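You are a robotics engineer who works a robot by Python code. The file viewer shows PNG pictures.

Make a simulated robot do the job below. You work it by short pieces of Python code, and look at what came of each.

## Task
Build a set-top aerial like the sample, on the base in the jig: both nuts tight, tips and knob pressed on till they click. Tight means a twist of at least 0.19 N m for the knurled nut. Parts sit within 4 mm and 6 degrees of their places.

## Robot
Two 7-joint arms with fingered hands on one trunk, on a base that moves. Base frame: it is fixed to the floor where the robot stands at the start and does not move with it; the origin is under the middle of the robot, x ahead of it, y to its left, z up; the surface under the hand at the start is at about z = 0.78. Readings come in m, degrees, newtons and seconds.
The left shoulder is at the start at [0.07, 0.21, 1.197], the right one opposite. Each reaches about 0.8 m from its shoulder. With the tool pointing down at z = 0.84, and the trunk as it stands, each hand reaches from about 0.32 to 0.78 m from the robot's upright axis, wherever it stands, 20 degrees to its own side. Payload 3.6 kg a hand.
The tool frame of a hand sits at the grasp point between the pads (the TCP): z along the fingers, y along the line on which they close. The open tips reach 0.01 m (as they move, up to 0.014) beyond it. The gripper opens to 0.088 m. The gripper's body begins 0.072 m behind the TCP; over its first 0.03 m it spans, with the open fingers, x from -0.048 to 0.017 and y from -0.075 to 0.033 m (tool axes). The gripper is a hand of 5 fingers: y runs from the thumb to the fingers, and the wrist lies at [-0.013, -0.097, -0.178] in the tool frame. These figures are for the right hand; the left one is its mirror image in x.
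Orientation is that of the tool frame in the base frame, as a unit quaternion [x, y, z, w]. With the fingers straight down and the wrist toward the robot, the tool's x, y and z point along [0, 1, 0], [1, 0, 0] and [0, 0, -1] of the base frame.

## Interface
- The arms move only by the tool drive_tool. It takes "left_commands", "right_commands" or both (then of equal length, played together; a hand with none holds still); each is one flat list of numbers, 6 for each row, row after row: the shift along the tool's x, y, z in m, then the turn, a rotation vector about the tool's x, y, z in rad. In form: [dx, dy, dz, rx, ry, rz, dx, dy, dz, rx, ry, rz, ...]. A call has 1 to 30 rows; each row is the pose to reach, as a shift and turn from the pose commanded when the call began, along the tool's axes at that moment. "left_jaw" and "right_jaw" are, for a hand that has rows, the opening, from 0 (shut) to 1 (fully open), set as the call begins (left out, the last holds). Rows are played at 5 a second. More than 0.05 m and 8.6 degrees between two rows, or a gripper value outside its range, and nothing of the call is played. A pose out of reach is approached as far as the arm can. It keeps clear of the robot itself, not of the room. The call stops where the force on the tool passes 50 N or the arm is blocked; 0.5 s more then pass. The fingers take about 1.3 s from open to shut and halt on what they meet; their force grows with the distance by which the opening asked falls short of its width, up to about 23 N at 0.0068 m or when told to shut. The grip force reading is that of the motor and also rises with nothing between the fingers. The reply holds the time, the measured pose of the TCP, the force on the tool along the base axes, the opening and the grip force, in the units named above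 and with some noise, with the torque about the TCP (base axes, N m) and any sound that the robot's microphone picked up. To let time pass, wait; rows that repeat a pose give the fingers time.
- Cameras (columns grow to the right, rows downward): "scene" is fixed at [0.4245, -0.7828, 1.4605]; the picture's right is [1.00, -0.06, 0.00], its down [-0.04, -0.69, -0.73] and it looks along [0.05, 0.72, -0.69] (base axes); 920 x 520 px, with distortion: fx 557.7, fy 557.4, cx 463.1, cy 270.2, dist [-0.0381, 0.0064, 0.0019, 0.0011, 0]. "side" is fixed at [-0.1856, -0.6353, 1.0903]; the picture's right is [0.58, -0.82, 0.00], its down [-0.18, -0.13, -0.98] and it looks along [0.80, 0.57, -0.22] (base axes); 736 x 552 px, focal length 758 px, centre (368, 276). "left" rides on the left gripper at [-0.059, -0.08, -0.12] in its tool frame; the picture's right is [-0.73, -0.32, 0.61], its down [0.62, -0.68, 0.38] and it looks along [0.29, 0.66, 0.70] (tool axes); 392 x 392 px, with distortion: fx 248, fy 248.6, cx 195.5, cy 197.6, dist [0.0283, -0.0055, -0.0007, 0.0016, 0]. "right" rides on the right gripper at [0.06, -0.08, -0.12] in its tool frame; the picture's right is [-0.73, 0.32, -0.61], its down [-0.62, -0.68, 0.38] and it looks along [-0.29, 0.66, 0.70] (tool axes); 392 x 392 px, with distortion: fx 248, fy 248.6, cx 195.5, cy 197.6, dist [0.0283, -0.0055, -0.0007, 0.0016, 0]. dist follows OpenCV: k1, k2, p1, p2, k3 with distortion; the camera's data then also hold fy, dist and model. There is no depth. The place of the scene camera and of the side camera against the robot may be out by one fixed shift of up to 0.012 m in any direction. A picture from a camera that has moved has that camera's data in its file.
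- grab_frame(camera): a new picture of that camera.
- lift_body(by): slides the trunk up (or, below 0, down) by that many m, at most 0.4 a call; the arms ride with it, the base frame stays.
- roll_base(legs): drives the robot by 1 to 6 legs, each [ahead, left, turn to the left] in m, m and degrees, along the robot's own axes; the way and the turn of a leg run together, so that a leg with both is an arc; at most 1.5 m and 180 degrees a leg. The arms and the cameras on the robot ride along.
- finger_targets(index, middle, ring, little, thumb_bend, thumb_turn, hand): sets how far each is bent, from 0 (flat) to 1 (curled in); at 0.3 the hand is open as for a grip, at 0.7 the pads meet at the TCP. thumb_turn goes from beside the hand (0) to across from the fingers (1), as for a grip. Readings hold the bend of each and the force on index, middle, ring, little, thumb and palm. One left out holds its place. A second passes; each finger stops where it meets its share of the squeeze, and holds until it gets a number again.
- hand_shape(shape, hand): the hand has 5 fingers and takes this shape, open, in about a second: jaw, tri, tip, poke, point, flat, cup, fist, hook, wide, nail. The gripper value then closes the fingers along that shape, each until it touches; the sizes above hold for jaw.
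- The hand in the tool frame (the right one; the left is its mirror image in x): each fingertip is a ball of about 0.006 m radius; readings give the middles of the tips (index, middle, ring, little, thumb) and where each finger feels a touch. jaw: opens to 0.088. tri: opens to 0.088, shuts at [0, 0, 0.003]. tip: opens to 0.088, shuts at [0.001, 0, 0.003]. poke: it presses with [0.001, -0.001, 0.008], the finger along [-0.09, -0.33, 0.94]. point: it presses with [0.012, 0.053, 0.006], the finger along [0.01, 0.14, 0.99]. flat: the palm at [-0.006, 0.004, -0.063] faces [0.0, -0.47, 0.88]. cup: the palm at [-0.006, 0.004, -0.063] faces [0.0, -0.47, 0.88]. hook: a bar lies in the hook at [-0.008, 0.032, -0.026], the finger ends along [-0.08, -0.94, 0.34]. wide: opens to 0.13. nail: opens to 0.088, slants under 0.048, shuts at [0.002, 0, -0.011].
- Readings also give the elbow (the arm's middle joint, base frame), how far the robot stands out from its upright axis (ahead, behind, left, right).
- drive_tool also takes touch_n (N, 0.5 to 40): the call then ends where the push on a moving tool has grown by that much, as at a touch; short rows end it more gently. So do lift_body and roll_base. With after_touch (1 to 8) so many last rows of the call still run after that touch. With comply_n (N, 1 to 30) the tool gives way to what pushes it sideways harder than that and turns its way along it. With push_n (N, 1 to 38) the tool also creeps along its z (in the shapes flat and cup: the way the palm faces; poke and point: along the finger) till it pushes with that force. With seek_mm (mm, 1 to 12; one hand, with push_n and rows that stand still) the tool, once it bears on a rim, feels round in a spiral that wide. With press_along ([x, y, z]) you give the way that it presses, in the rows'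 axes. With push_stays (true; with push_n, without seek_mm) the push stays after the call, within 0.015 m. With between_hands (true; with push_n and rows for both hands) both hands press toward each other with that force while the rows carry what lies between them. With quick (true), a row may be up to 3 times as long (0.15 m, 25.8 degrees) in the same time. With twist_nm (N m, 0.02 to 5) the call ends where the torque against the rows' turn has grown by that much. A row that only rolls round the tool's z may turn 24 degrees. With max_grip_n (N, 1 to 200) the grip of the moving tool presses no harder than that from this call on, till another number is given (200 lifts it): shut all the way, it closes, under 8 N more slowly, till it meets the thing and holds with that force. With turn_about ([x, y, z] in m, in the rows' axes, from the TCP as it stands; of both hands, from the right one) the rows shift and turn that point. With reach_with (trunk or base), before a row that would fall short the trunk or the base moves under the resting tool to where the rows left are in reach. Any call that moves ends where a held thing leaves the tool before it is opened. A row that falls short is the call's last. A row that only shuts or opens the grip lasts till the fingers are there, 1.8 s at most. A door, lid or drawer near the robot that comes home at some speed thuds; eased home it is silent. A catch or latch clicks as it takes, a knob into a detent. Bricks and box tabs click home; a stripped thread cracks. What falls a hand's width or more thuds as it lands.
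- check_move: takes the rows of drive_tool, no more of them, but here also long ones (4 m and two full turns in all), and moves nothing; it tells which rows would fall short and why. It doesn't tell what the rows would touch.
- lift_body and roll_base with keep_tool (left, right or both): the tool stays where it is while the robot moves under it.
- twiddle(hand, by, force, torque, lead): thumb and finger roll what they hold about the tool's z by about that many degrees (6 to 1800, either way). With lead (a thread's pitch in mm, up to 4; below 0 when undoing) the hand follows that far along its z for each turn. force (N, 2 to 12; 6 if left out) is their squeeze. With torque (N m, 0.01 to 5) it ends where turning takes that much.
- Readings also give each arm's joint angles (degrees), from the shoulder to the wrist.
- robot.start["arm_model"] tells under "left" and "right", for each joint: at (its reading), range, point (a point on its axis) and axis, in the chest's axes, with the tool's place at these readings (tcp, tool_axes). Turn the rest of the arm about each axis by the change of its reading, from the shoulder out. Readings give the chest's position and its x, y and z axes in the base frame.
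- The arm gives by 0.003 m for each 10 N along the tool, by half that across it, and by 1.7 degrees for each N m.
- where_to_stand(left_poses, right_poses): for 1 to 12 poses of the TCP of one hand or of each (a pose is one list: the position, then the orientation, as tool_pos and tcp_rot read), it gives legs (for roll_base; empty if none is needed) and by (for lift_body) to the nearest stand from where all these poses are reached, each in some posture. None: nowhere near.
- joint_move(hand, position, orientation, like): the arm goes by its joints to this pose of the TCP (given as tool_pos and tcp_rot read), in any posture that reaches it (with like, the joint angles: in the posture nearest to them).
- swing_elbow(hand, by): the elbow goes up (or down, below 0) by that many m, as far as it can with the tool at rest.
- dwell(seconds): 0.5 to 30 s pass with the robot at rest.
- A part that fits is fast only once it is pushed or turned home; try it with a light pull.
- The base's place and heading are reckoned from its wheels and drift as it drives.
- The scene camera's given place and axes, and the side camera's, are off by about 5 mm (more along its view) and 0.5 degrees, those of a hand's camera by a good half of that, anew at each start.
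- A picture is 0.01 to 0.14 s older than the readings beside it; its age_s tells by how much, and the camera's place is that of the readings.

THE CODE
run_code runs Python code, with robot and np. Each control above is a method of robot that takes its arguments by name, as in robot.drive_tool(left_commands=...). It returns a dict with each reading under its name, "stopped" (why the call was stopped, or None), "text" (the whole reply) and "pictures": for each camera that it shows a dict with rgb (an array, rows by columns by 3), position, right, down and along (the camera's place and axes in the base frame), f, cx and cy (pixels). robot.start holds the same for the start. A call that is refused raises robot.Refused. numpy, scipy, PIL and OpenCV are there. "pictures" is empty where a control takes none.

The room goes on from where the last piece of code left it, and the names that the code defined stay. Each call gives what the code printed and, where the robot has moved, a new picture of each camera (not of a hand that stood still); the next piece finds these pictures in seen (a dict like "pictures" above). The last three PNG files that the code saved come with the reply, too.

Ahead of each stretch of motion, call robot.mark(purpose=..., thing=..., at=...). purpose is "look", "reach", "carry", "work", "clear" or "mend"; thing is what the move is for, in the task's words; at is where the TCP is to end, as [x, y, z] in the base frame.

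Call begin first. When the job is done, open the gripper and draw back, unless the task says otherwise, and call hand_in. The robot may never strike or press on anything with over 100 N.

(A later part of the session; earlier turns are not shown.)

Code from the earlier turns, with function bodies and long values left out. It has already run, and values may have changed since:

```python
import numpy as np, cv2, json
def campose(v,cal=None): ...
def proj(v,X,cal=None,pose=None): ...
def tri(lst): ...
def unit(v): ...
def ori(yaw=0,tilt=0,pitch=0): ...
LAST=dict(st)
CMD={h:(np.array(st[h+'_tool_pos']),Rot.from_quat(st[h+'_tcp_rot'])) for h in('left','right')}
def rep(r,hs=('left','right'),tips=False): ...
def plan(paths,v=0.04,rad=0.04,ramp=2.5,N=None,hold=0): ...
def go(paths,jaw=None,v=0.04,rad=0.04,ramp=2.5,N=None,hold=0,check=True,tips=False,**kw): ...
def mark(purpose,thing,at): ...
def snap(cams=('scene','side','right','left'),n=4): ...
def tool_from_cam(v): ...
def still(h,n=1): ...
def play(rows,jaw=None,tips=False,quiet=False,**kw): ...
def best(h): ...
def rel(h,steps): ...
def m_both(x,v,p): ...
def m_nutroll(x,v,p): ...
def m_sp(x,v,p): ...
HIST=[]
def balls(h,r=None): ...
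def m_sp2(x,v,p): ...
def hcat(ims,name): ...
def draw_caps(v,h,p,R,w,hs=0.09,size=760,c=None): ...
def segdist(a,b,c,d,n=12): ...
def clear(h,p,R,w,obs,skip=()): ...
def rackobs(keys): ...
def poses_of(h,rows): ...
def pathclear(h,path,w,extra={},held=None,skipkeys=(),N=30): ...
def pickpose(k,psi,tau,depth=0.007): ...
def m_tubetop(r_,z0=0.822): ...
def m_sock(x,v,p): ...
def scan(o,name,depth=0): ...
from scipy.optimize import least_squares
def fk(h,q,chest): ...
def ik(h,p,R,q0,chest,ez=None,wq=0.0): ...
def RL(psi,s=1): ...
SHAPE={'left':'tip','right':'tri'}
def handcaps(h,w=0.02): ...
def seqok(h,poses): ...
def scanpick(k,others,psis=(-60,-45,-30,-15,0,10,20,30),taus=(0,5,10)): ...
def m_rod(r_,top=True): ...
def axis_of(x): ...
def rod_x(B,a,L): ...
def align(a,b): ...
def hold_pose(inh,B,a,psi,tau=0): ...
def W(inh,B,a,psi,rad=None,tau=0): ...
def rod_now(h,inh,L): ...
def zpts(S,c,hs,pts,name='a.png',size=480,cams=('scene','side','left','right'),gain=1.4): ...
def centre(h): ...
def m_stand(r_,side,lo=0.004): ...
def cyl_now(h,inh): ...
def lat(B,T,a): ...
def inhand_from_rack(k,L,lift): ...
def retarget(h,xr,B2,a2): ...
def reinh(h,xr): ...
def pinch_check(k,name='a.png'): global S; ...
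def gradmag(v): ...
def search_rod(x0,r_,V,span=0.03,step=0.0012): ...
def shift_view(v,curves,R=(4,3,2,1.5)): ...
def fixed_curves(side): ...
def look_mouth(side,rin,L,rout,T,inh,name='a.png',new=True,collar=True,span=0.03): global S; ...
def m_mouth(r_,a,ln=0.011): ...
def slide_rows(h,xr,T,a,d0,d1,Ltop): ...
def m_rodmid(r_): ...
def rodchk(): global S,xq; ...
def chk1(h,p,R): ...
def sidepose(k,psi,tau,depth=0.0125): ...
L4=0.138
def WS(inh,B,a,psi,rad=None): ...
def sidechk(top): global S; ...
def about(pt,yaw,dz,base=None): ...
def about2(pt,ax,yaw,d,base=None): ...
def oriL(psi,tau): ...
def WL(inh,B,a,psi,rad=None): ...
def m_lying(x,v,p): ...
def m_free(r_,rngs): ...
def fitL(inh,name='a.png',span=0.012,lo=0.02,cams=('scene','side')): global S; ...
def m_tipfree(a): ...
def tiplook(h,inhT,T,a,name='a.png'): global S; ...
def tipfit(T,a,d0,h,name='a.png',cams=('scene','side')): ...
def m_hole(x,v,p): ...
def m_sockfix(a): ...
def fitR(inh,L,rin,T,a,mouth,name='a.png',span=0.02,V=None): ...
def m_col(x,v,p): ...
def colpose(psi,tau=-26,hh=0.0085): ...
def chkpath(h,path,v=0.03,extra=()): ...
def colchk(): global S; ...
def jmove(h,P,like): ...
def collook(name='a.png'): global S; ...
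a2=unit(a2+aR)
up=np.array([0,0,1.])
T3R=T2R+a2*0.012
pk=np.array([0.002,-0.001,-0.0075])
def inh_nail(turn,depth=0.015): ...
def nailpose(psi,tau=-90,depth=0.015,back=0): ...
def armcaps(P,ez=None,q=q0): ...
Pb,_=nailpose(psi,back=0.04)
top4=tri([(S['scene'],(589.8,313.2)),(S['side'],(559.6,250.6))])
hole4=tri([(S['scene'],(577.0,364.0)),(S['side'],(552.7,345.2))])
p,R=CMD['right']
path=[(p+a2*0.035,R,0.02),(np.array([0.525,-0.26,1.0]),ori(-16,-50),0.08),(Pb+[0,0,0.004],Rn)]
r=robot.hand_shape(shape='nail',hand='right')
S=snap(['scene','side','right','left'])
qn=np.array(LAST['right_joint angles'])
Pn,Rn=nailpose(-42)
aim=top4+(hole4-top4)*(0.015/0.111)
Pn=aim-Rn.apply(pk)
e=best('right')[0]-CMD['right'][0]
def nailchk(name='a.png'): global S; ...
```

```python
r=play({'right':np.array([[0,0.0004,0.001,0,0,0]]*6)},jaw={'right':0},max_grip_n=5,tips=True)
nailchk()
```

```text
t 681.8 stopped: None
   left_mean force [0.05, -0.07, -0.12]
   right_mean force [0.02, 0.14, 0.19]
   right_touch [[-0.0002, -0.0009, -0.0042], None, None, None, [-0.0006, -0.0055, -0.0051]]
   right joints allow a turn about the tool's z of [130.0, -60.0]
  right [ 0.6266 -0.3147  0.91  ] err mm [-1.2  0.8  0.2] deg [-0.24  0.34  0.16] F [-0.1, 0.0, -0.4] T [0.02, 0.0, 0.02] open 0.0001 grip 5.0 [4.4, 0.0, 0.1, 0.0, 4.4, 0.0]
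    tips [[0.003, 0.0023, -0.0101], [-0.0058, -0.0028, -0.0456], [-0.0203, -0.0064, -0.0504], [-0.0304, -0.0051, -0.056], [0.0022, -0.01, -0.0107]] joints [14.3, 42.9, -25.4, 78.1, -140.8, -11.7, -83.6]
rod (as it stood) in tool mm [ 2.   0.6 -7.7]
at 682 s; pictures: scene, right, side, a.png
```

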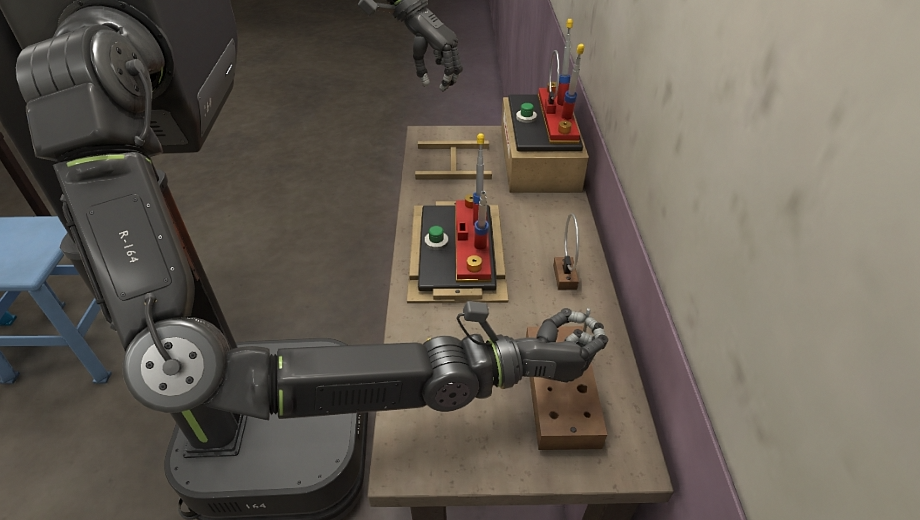

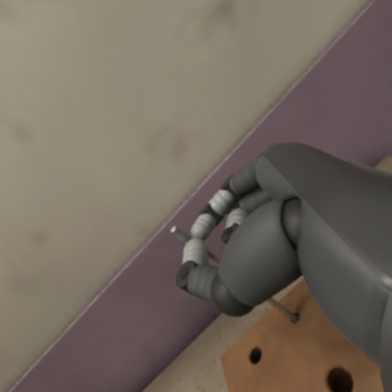

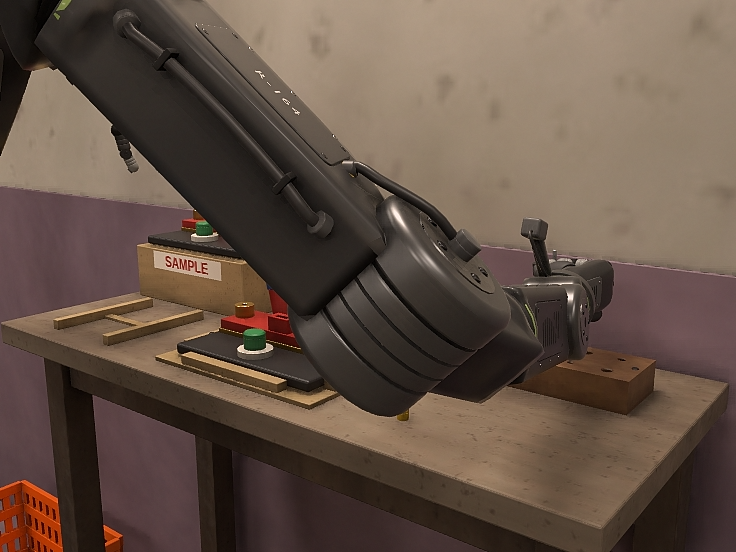

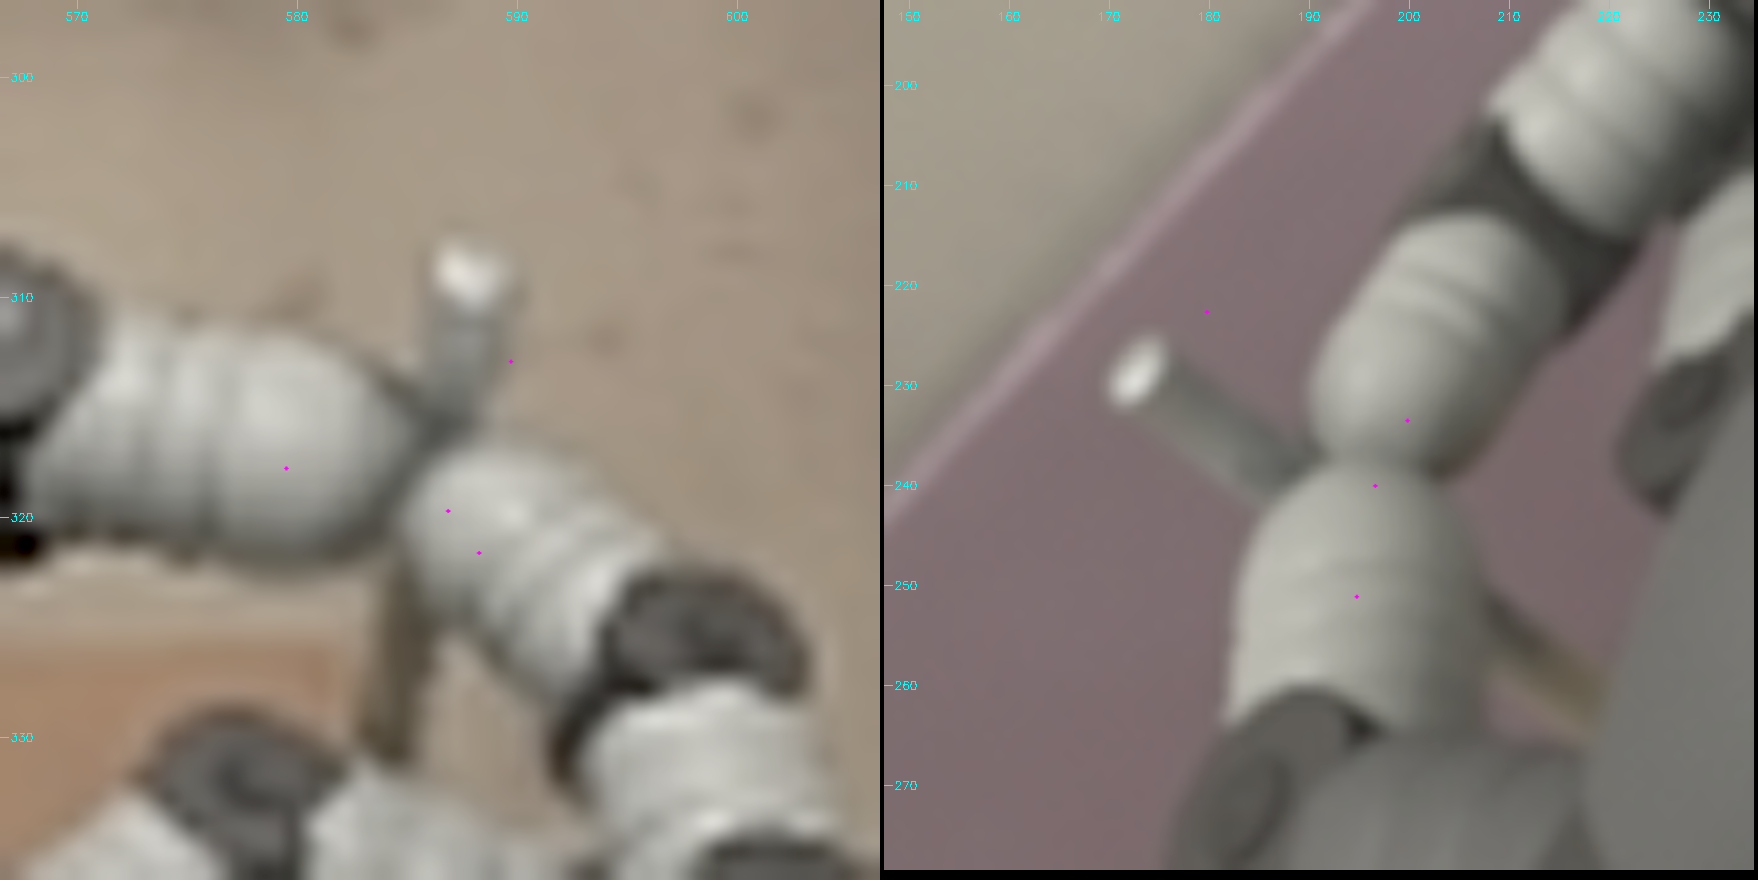

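```python
topn=tri([(S['scene'],(587.9,308.9)),(S['right'],(172.9,228.8))]); p,R=best('right'); print(topn,(R.inv().apply(topn-p)*1000).round(1), topn-hole4)
idx=[i for i,h in enumerate(HIST) if 'left' in h]; print(len(HIST),idx[-20:], list(HIST[-1]['right'].keys()))
sel=[]
for i in idx[-20:]:
    v=HIST[i]['left']; pp,RR=tool_from_cam(v); print(i,pp.round(3),RR.apply([0,0,1]).round(2))
```

```text
[ 0.6194 -0.3167  0.9281] [18.2 -3.8 -5.2] [-0.0023  0.0026  0.1123]
118 [66, 67, 68, 69, 70, 71, 72, 73, 74, 75, 76, 77, 78, 79, 80, 81, 82, 83, 86, 115] ['position', 'right', 'down', 'along', 'f', 'cx', 'cy', 'fy', 'dist', 'model', 'age_s', 'rgb', 'rgbf', 'cam', 'posstd', 'imstd']
66 [0.514 0.043 1.063] [-0.26 -0.94  0.21]
67 [0.514 0.043 1.063] [-0.26 -0.94  0.21]
68 [0.512 0.041 1.061] [-0.22 -0.8   0.56]
69 [0.509 0.039 1.057] [-0.22 -0.8   0.56]
70 [0.509 0.032 1.043] [-0.22 -0.8   0.56]
71 [0.511 0.021 0.969] [-0.21 -0.77  0.6 ]
72 [0.511 0.021 0.969] [-0.21 -0.77  0.6 ]
73 [0.416 0.126 0.836] [-0. -0. -1.]
74 [0.416 0.126 0.792] [-0. -0. -1.]
75 [0.415 0.125 0.791] [-0. -0. -1.]
76 [0.514 0.036 0.989] [-0.01 -0.21 -0.98]
77 [0.513 0.032 0.985] [-0.01 -0.21 -0.98]
78 [0.511 0.032 0.979] [-0.01 -0.21 -0.98]
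79 [0.511 0.03  0.973] [-0.01 -0.21 -0.98]
80 [0.513 0.034 0.991] [-0.01 -0.21 -0.98]
81 [0.512 0.032 0.981] [-0.01 -0.21 -0.98]
82 [0.512 0.032 0.984] [-0.01 -0.21 -0.98]
83 [0.492 0.043 1.001] [-0.01 -0.21 -0.98]
86 [0.44  0.151 1.013] [-0.04 -0.08 -1.  ]
115 [0.439 0.15  1.015] [-0.04 -0.08 -1.  ]
at 682 s; pictures: none, as the robot has not moved
```

```python
from PIL import Image
ims=[]
for i in (63,64,65,66,68,70):
    if 'left' not in HIST[i]: continue
    v=HIST[i]['left']; pp,RR=tool_from_cam(v); print(i,pp.round(3),RR.apply([0,0,1]).round(2))
    pts=proj(v,pp+RR.apply(np.array([[-0.002,-0.003,-0.0047],[-0.002,-0.003,-0.0075]]))); c=pts[0]
    im=np.array(v['rgb'])[:,::-1]; cx=391-c[0]; x0=int(cx-45); y0=int(c[1]-45)
    I=np.array(Image.fromarray(np.ascontiguousarray(im[y0:y0+90,x0:x0+90])).resize((540,540),Image.BICUBIC))
    for q in pts: cv2.circle(I,(int((391-q[0]-x0+.5)*6),int((q[1]-y0+.5)*6)),3,(255,0,255),-1)
    ims.append(I)
v=S['right']; pp,RR=tool_from_cam(v); pts=proj(v,pp+RR.apply(np.array([[0.002,-0.003,-0.0047],[0.002,-0.003,-0.0075]]))); c=pts[0]; x0=int(c[0]-45); y0=int(c[1]-45)
I=np.array(Image.fromarray(np.ascontiguousarray(np.array(v['rgb'])[y0:y0+90,x0:x0+90])).resize((540,540),Image.BICUBIC))
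for q in pts: cv2.circle(I,(int((q[0]-x0+.5)*6),int((q[1]-y0+.5)*6)),3,(255,0,255),-1)
ims.append(I)
while len(ims)%3: ims.append(np.zeros_like(I))
Image.fromarray(np.vstack([np.hstack(ims[k:k+3]) for k in range(0,len(ims),3)])).save('a.png')
```

```text
63 [0.522 0.128 0.774] [ 0. -0. -1.]
64 [0.521 0.128 0.79 ] [ 0.  0. -1.]
65 [0.521 0.128 0.791] [-0. -0. -1.]
66 [0.514 0.043 1.063] [-0.26 -0.94  0.21]
68 [0.512 0.041 1.061] [-0.22 -0.8   0.56]
70 [0.509 0.032 1.043] [-0.22 -0.8   0.56]
at 682 s; pictures: a.png
```

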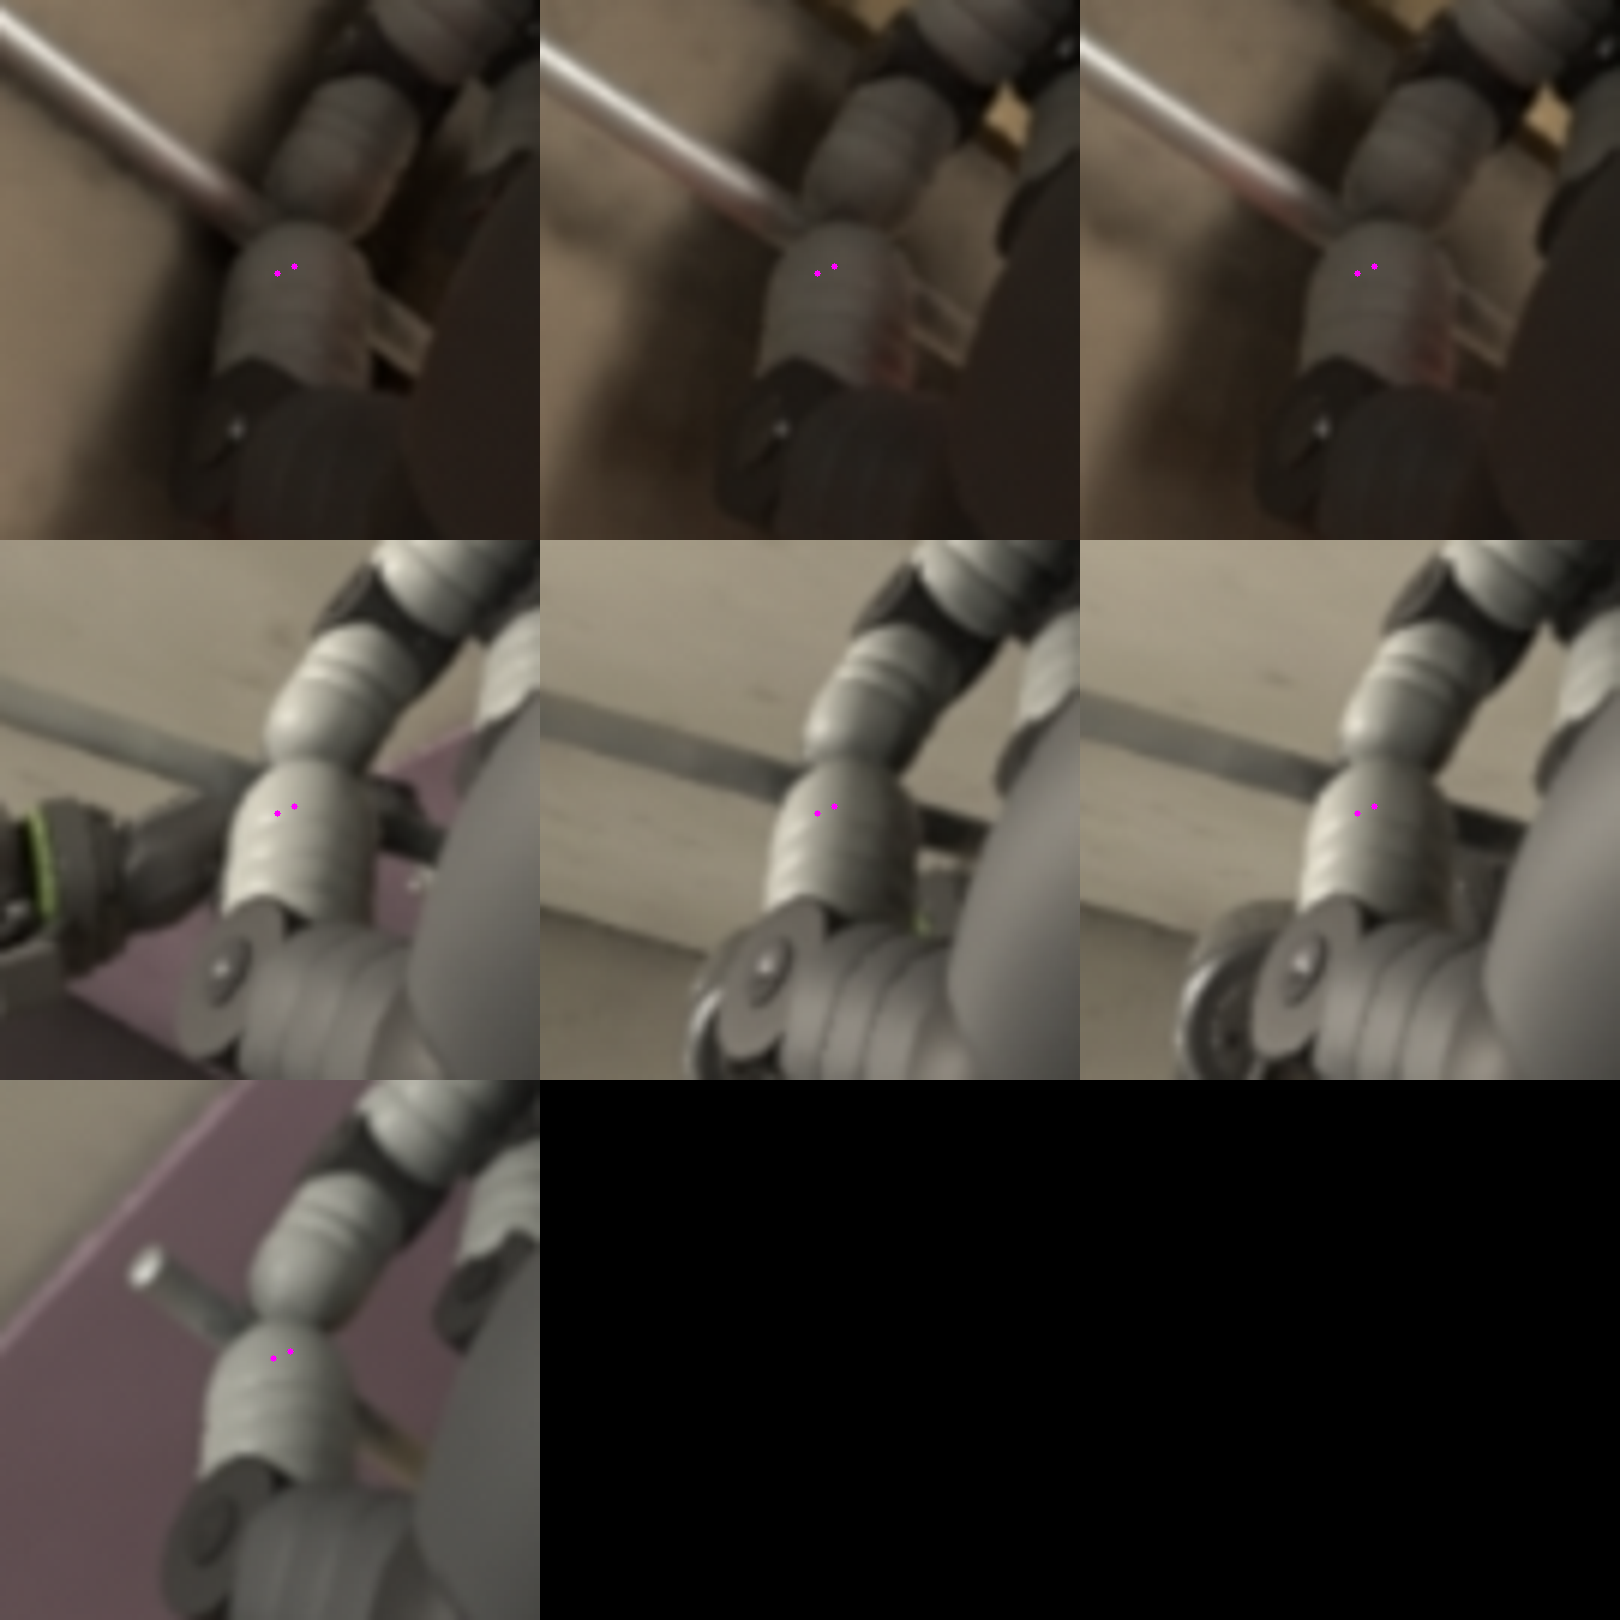

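```python
p,R=CMD['right']; sh=np.array([0.0012,-0.0014,0])
mark('carry','thin rod of the right whip',p+[0,0,0.05])
r=play(rel('right',[sh*0.7+[0,0,0.002],sh+[0,0,0.007],sh+[0,0,0.013],sh+[0,0,0.018]]),tips=True)
S=snap(['scene','side','right']); HIST.append(S)
p,R=best('right'); tp=p+R.apply([0.0182,-0.0038,-0.0052]); print(tp)
zpts(S,tp-[0,0,0.012],0.026,lambda v,p_:[np.array([tp])],cams=('scene','right'),size=900,name='a.png')
```

```text
t 683.1 stopped: None
   right_touch [[-0.0001, -0.0017, -0.0048], None, None, None, [-0.0011, -0.0043, -0.0051]]
   right joints allow a turn about the tool's z of [130.0, -60.0]
  right [ 0.6289 -0.3156  0.9278] err mm [-0.1  1.3 -0. ] deg [-0.24  0.34  0.16] F [1.1, 0.2, 0.6] T [0.01, 0.02, 0.01] open 0.0001 grip 5.0 [4.3, 0.1, 0.0, 0.0, 4.3, 0.0]
    tips [[0.003, 0.0023, -0.0101], [-0.0073, -0.0012, -0.0477], [-0.0206, -0.0042, -0.0537], [-0.0311, -0.0057, -0.0575], [0.0022, -0.01, -0.0107]] joints [14.2, 43.7, -23.5, 80.9, -140.1, -8.7, -84.0]
[ 0.622  -0.3177  0.9464]
at 683 s; pictures: scene, right, side, a.png
```

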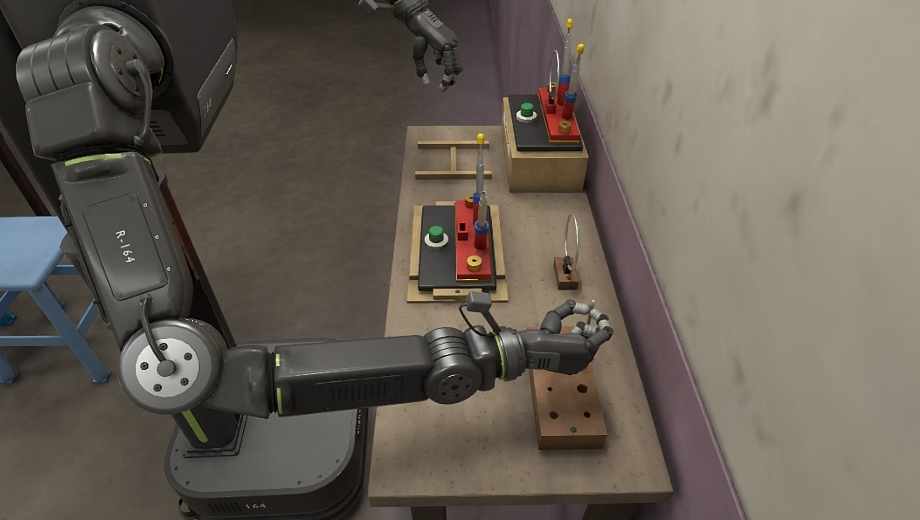

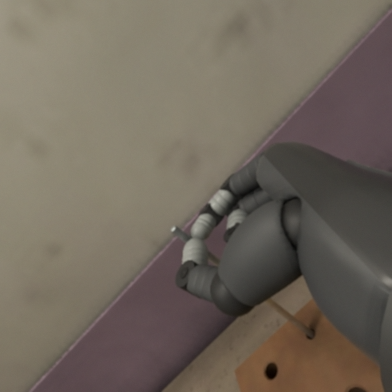

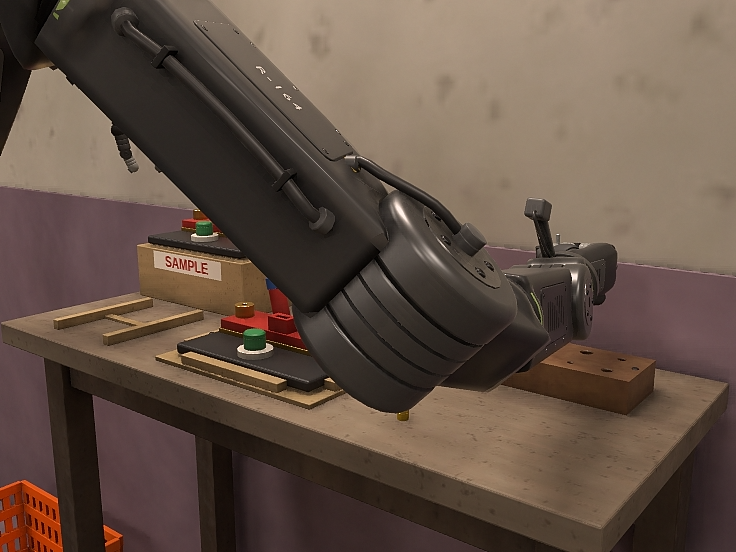

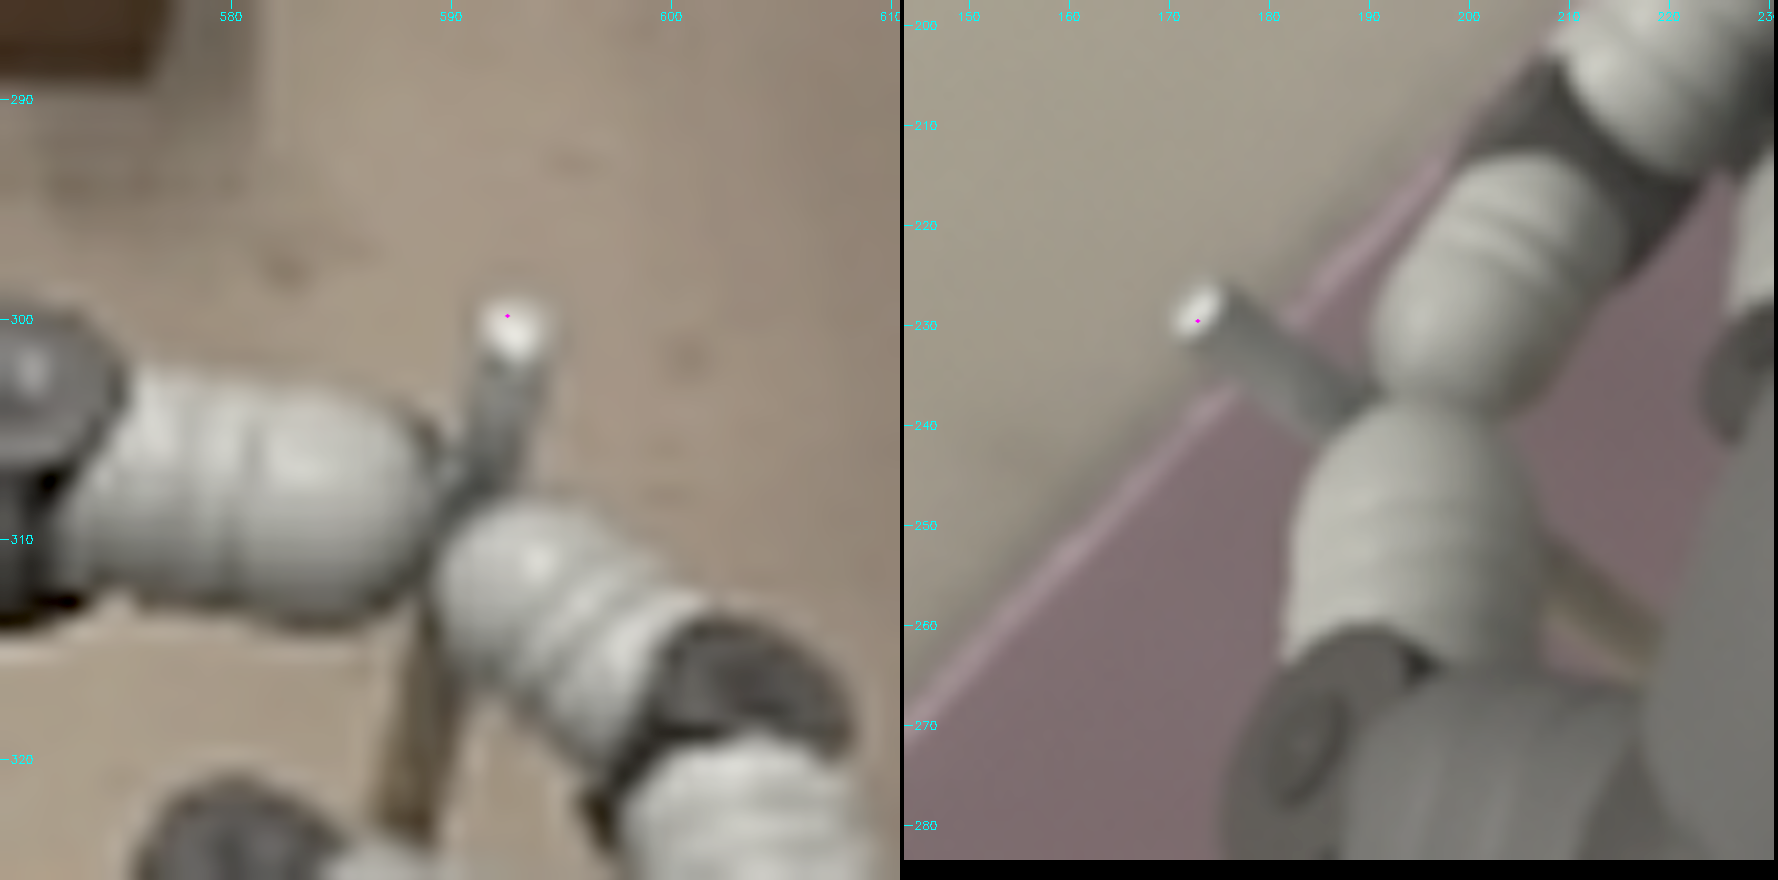

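```python
INRACK=[]
p,R=best('right'); a_=unit(tp-hole4); inh4=(R.inv().apply(tp-a_*L4-p),R.inv().apply(a_)); print(inh4)
T3R=np.array([0.5053,-0.0942,0.9540])
p,R=CMD['right']
for ps2 in(-42,-38,-34):
    path=[(p+[0,0,0.045],R,0.018),WS(inh4,[0.565,-0.215,0.955],unit(up+0.4*(a2-up)),(-42+ps2)/2,0.08),WS(inh4,T3R+a2*0.03+[0.006,-0.02,0],a2,ps2,0.02),WS(inh4,T3R+a2*0.016,a2,ps2)]
    print(ps2,chkpath('right',path,0.024,extra=[WS(inh4,T3R-a2*0.04,a2,ps2),WS(inh4,T3R-a2*0.09,a2,ps2)]),len(plan({'right':path},v=0.024,ramp=3.5)['right']))
pathclear('right',path,0.0,held=(inh4[0],inh4[0]+inh4[1]*L4,0.0023))
```

```text
(array([-0.1198, -0.0025, -0.0059]), array([ 0.9999, -0.0091,  0.0053]))
-42 every row is in reach 17
-38 every row is in reach 17
-34 every row is in reach 17
clear mm [(np.float64(7.7), 'held', 'rodR', 29), (np.float64(103.7), 'held', 'sockR', 29), (np.float64(114.7), 'held', 'rodL', 29), (np.float64(121.1), 'held', 'ring4', 15)]
at 683 s; pictures: scene, side
```

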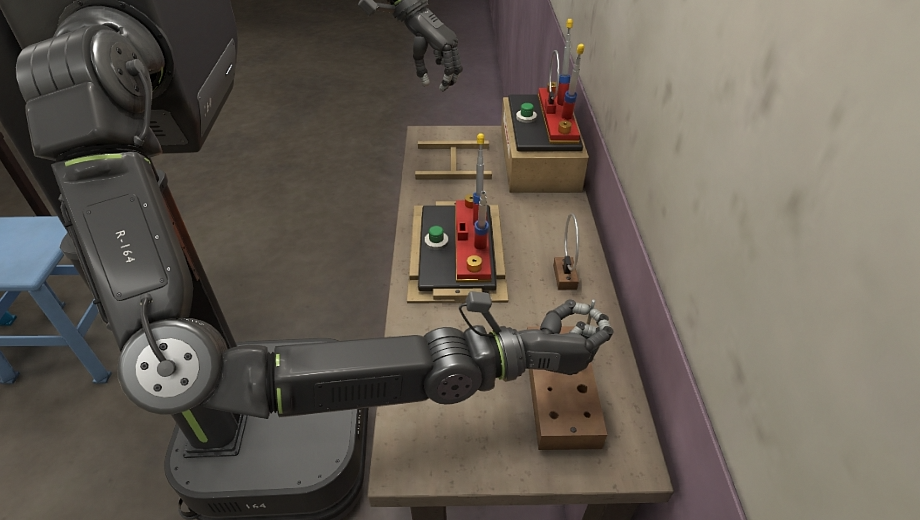

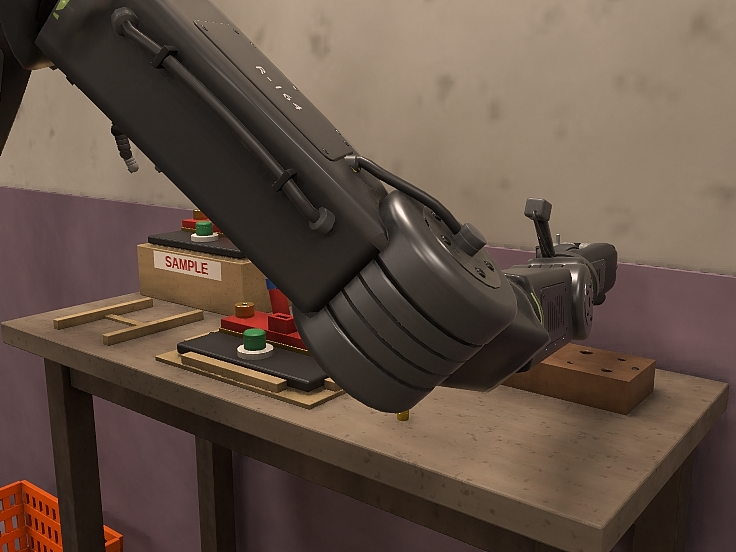

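```python
ps2=-38; p,R=CMD['right']
path=[(p+[0,0,0.045],R,0.018),WS(inh4,[0.565,-0.215,0.955],unit(up+0.4*(a2-up)),(-42+ps2)/2,0.08),WS(inh4,T3R+a2*0.03+[0.006,-0.02,0],a2,ps2,0.02),WS(inh4,T3R+a2*0.016,a2,ps2)]
mark('carry','thin rod of the right whip',path[-1][0])
go({'right':path},v=0.024,ramp=3.5,tips=True,check=False)
S=snap(['scene','side','right','left']); HIST.append(S); print(LAST['right_elbow'])
x0=rod_now('right',inh4,L4)
zpts(S,T3R+a2*0.025,0.055,lambda v,p:m_rod(0.0023)(x0,v,p)+m_mouth(0.0035,a2)(T3R,v,p),cams=('scene','side','left'),size=620,name='a.png')
```

```text
t 687.7 stopped: None
   right_touch [[-0.0003, -0.0006, -0.0052], None, None, None, [-0.0018, -0.0053, -0.0047]]
   right joints allow a turn about the tool's z of [360.0, -130.0]
  right [ 0.5099 -0.1185  1.0885] err mm [0.1 1.4 1.1] deg [-0.25  0.08  0.17] F [0.2, 0.4, -0.2] T [0.01, 0.0, 0.0] open 0.0001 grip 5.4 [4.2, 0.0, 0.1, 0.0, 4.2, 0.0]
    tips [[0.003, 0.0023, -0.0101], [-0.0073, -0.0012, -0.0477], [-0.0206, -0.0042, -0.0537], [-0.0311, -0.0057, -0.0575], [0.0016, -0.0089, -0.0117]] joints [-2.9, 1.9, -4.0, 133.4, -162.4, 37.7, -90.1]
[0.0821, -0.2187, 0.8899]
at 688 s; pictures: scene, right, side, a.png
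```

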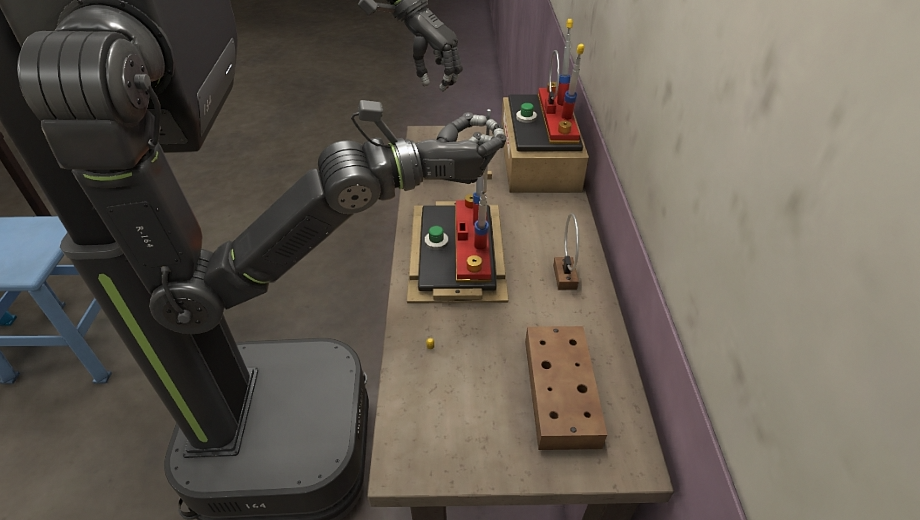

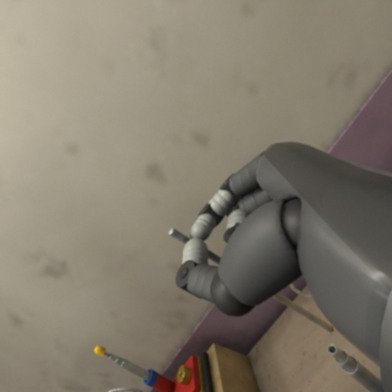

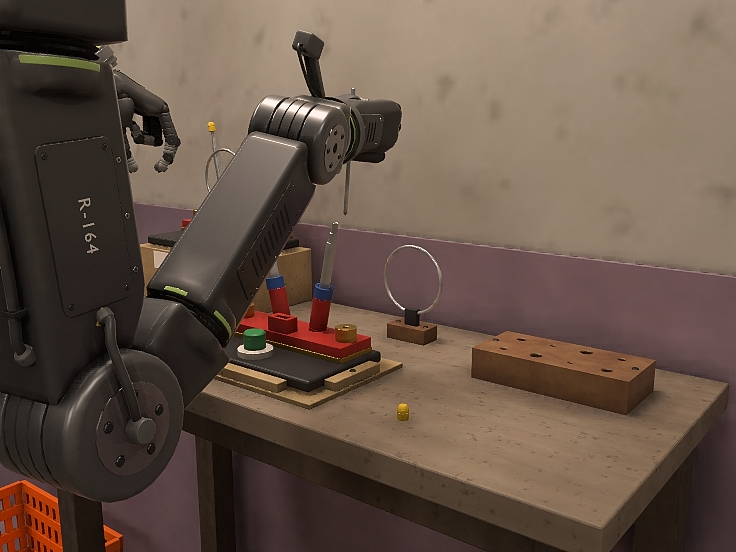

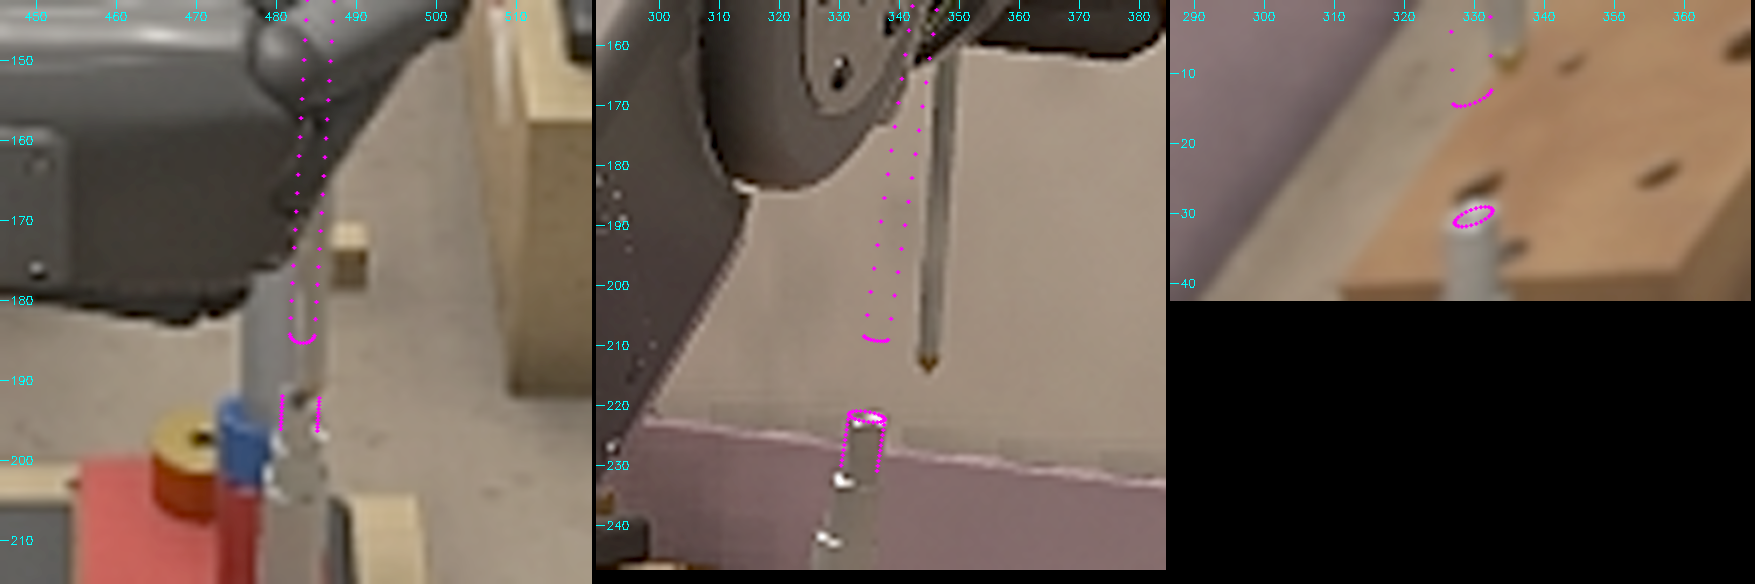

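```python
def z4(c,hs=0.02,pts=lambda v,p:[np.array([T3R])]):
    zpts(S,c,hs,pts,cams=('scene','side'),size=800,name='a.png'); zpts(S,c,hs,pts,cams=('left','right'),size=800,name='b.png')
z4(T3R+[0,-0.008,0.008])
```

```text
at 688 s; pictures: a.png, b.png
```

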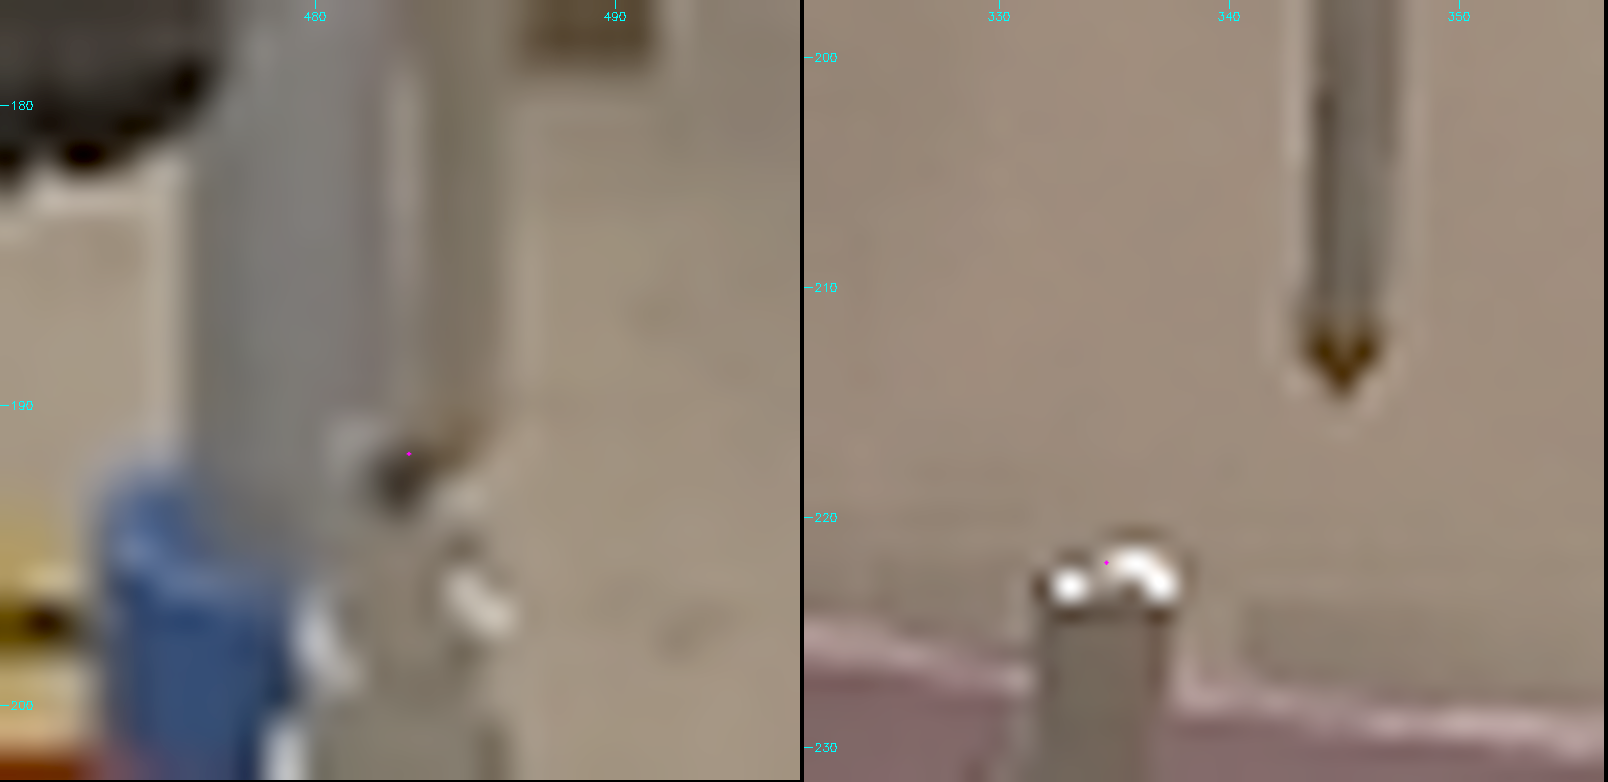

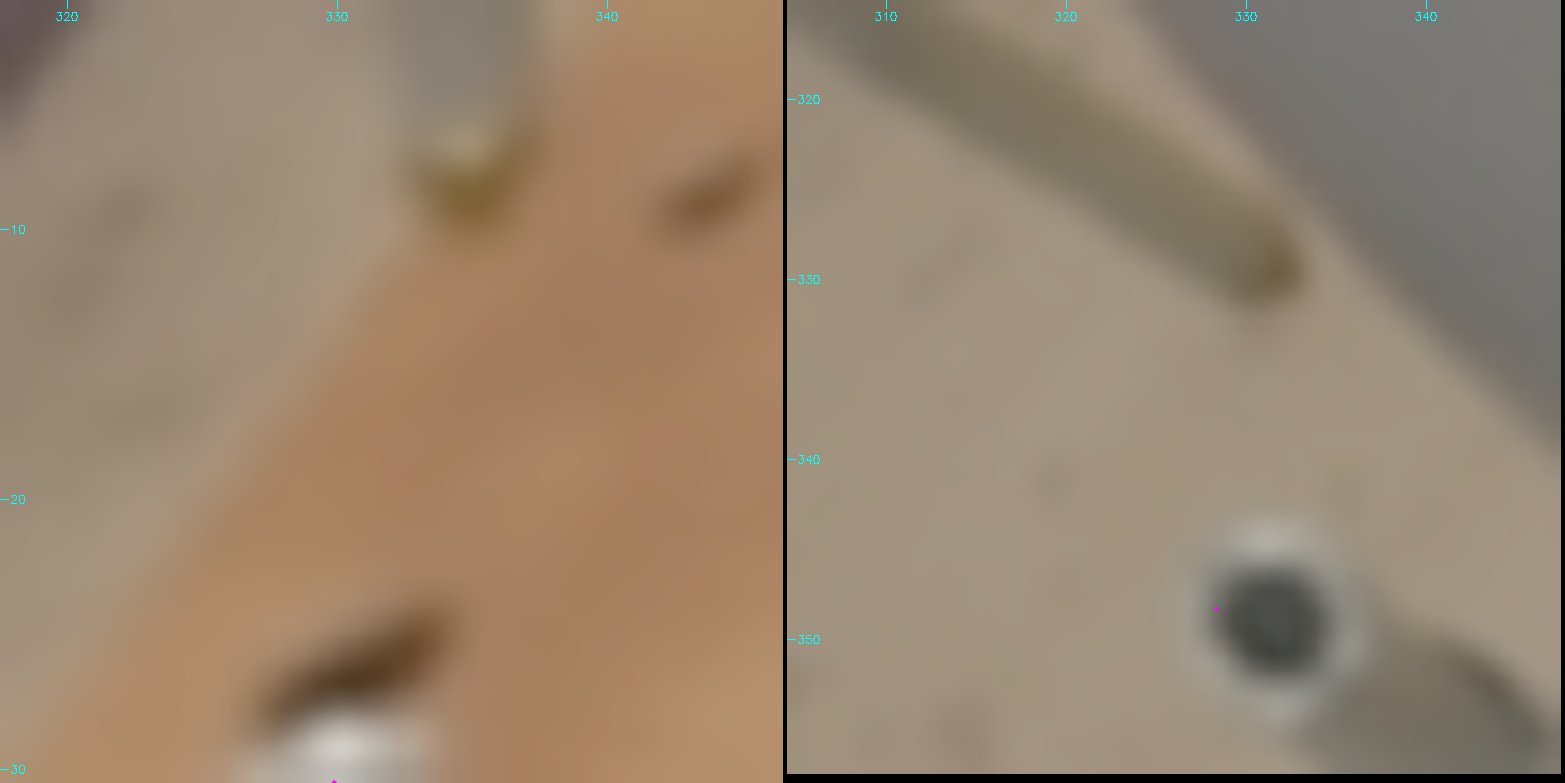

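```python
def reltri(mouth_px,pt_px,T):
    V={}
    for c,uv in mouth_px.items():
        v=dict(S[c]); q=proj(v,np.array([T]))[0]; v['cx']+=uv[0]-q[0]; v['cy']+=uv[1]-q[1]; V[c]=v
    def res(x): return np.concatenate([proj(V[c],np.array([x]))[0]-uv for c,uv in pt_px.items()])
    s=least_squares(res,T+a2*0.008); print('resid px',s.fun.round(2)); return s.x
MP={'scene':(482.9,192.4),'side':(334.9,222.5),'left':(329.8,31.0),'right':(331.4,349.0)}
T3R=tri([(S['scene'],MP['scene']),(S['side'],MP['side'])]); print('T3R',T3R)
nose=reltri(MP,{'scene':(484.7,192.0),'side':(344.9,214.7),'left':(335.0,10.3),'right':(332.9,330.3)},T3R); print(nose,lat(nose,T3R,a2))
p,R=best('right'); piv=p+R.apply([0,-0.0032,-0.005]); ax=unit(piv-nose); print(ax,np.degrees(np.arccos(ax@a2)),R.inv().apply(ax),R.inv().apply(nose-p))
tp=nose+ax*(L4+0.002)
zpts(S,tp,0.02,lambda v,p_:[np.array([tp,piv])],cams=('scene','side','right'),size=620,name='a.png')
```

```text
T3R [ 0.5048 -0.095   0.9534]
resid px [-0.34  0.36 -0.16 -0.02  0.34  0.25 -0.34 -0.29]
[ 0.5054 -0.1089  0.9635] (array([ 0.0008, -0.0113, -0.0023]), np.float64(0.012722340909857159))
[-0.0112 -0.0965  0.9953] 6.170325036150216 [ 0.9936 -0.0727  0.0862] [-0.1233  0.0058 -0.0157]
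at 688 s; pictures: a.png
```

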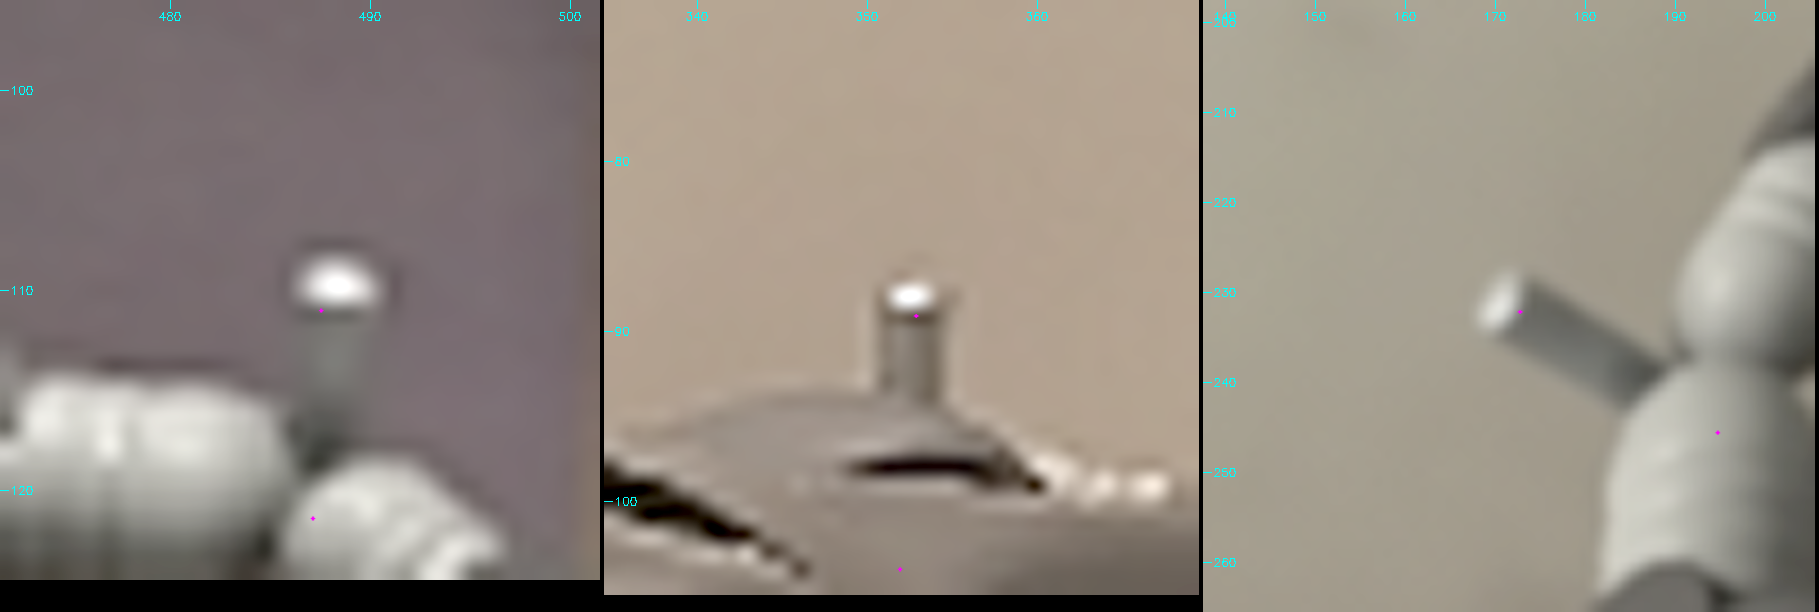

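```python
xr=rod_x(nose,ax,L4+0.003)
pe,Re=retarget('right',xr,T3R+a2*0.0055+[0,0.001,0],a2)
print(chkpath('right',[(pe,Re)],0.012,extra=[(pe-a2*0.04,Re),(pe-a2*0.095,Re)]))
mark('carry','thin rod of the right whip',pe)
go({'right':[(pe,Re)]},v=0.011,ramp=2,tips=True)
S=snap(['scene','side','right','left']); HIST.append(S); print(LAST['right_elbow'])
z4(T3R+a2*0.004,0.016)
```

```text
every row is in reach
t 689.2 stopped: None
   right_touch [[-0.0004, -0.0011, -0.005], None, None, None, [-0.0014, -0.0055, -0.0052]]
   right joints allow a turn about the tool's z of [360.0, -130.0]
  right [ 0.5092 -0.1203  1.0798] err mm [ 0.2 -0.9 -1. ] deg [-0.17 -0.18  0.05] F [0.0, -0.7, -0.5] T [-0.01, 0.0, -0.02] open 0.0001 grip 4.8 [4.2, 0.0, 0.0, 0.0, 4.2, 0.0]
    tips [[0.003, 0.0023, -0.0101], [-0.0073, -0.0012, -0.0477], [-0.0206, -0.0042, -0.0537], [-0.0311, -0.0057, -0.0575], [0.0016, -0.0089, -0.0117]] joints [-5.1, 0.1, -3.7, 131.8, -160.1, 33.0, -88.5]
[0.0707, -0.2108, 0.8921]
at 689 s; pictures: scene, right, side, a.png, b.png
```

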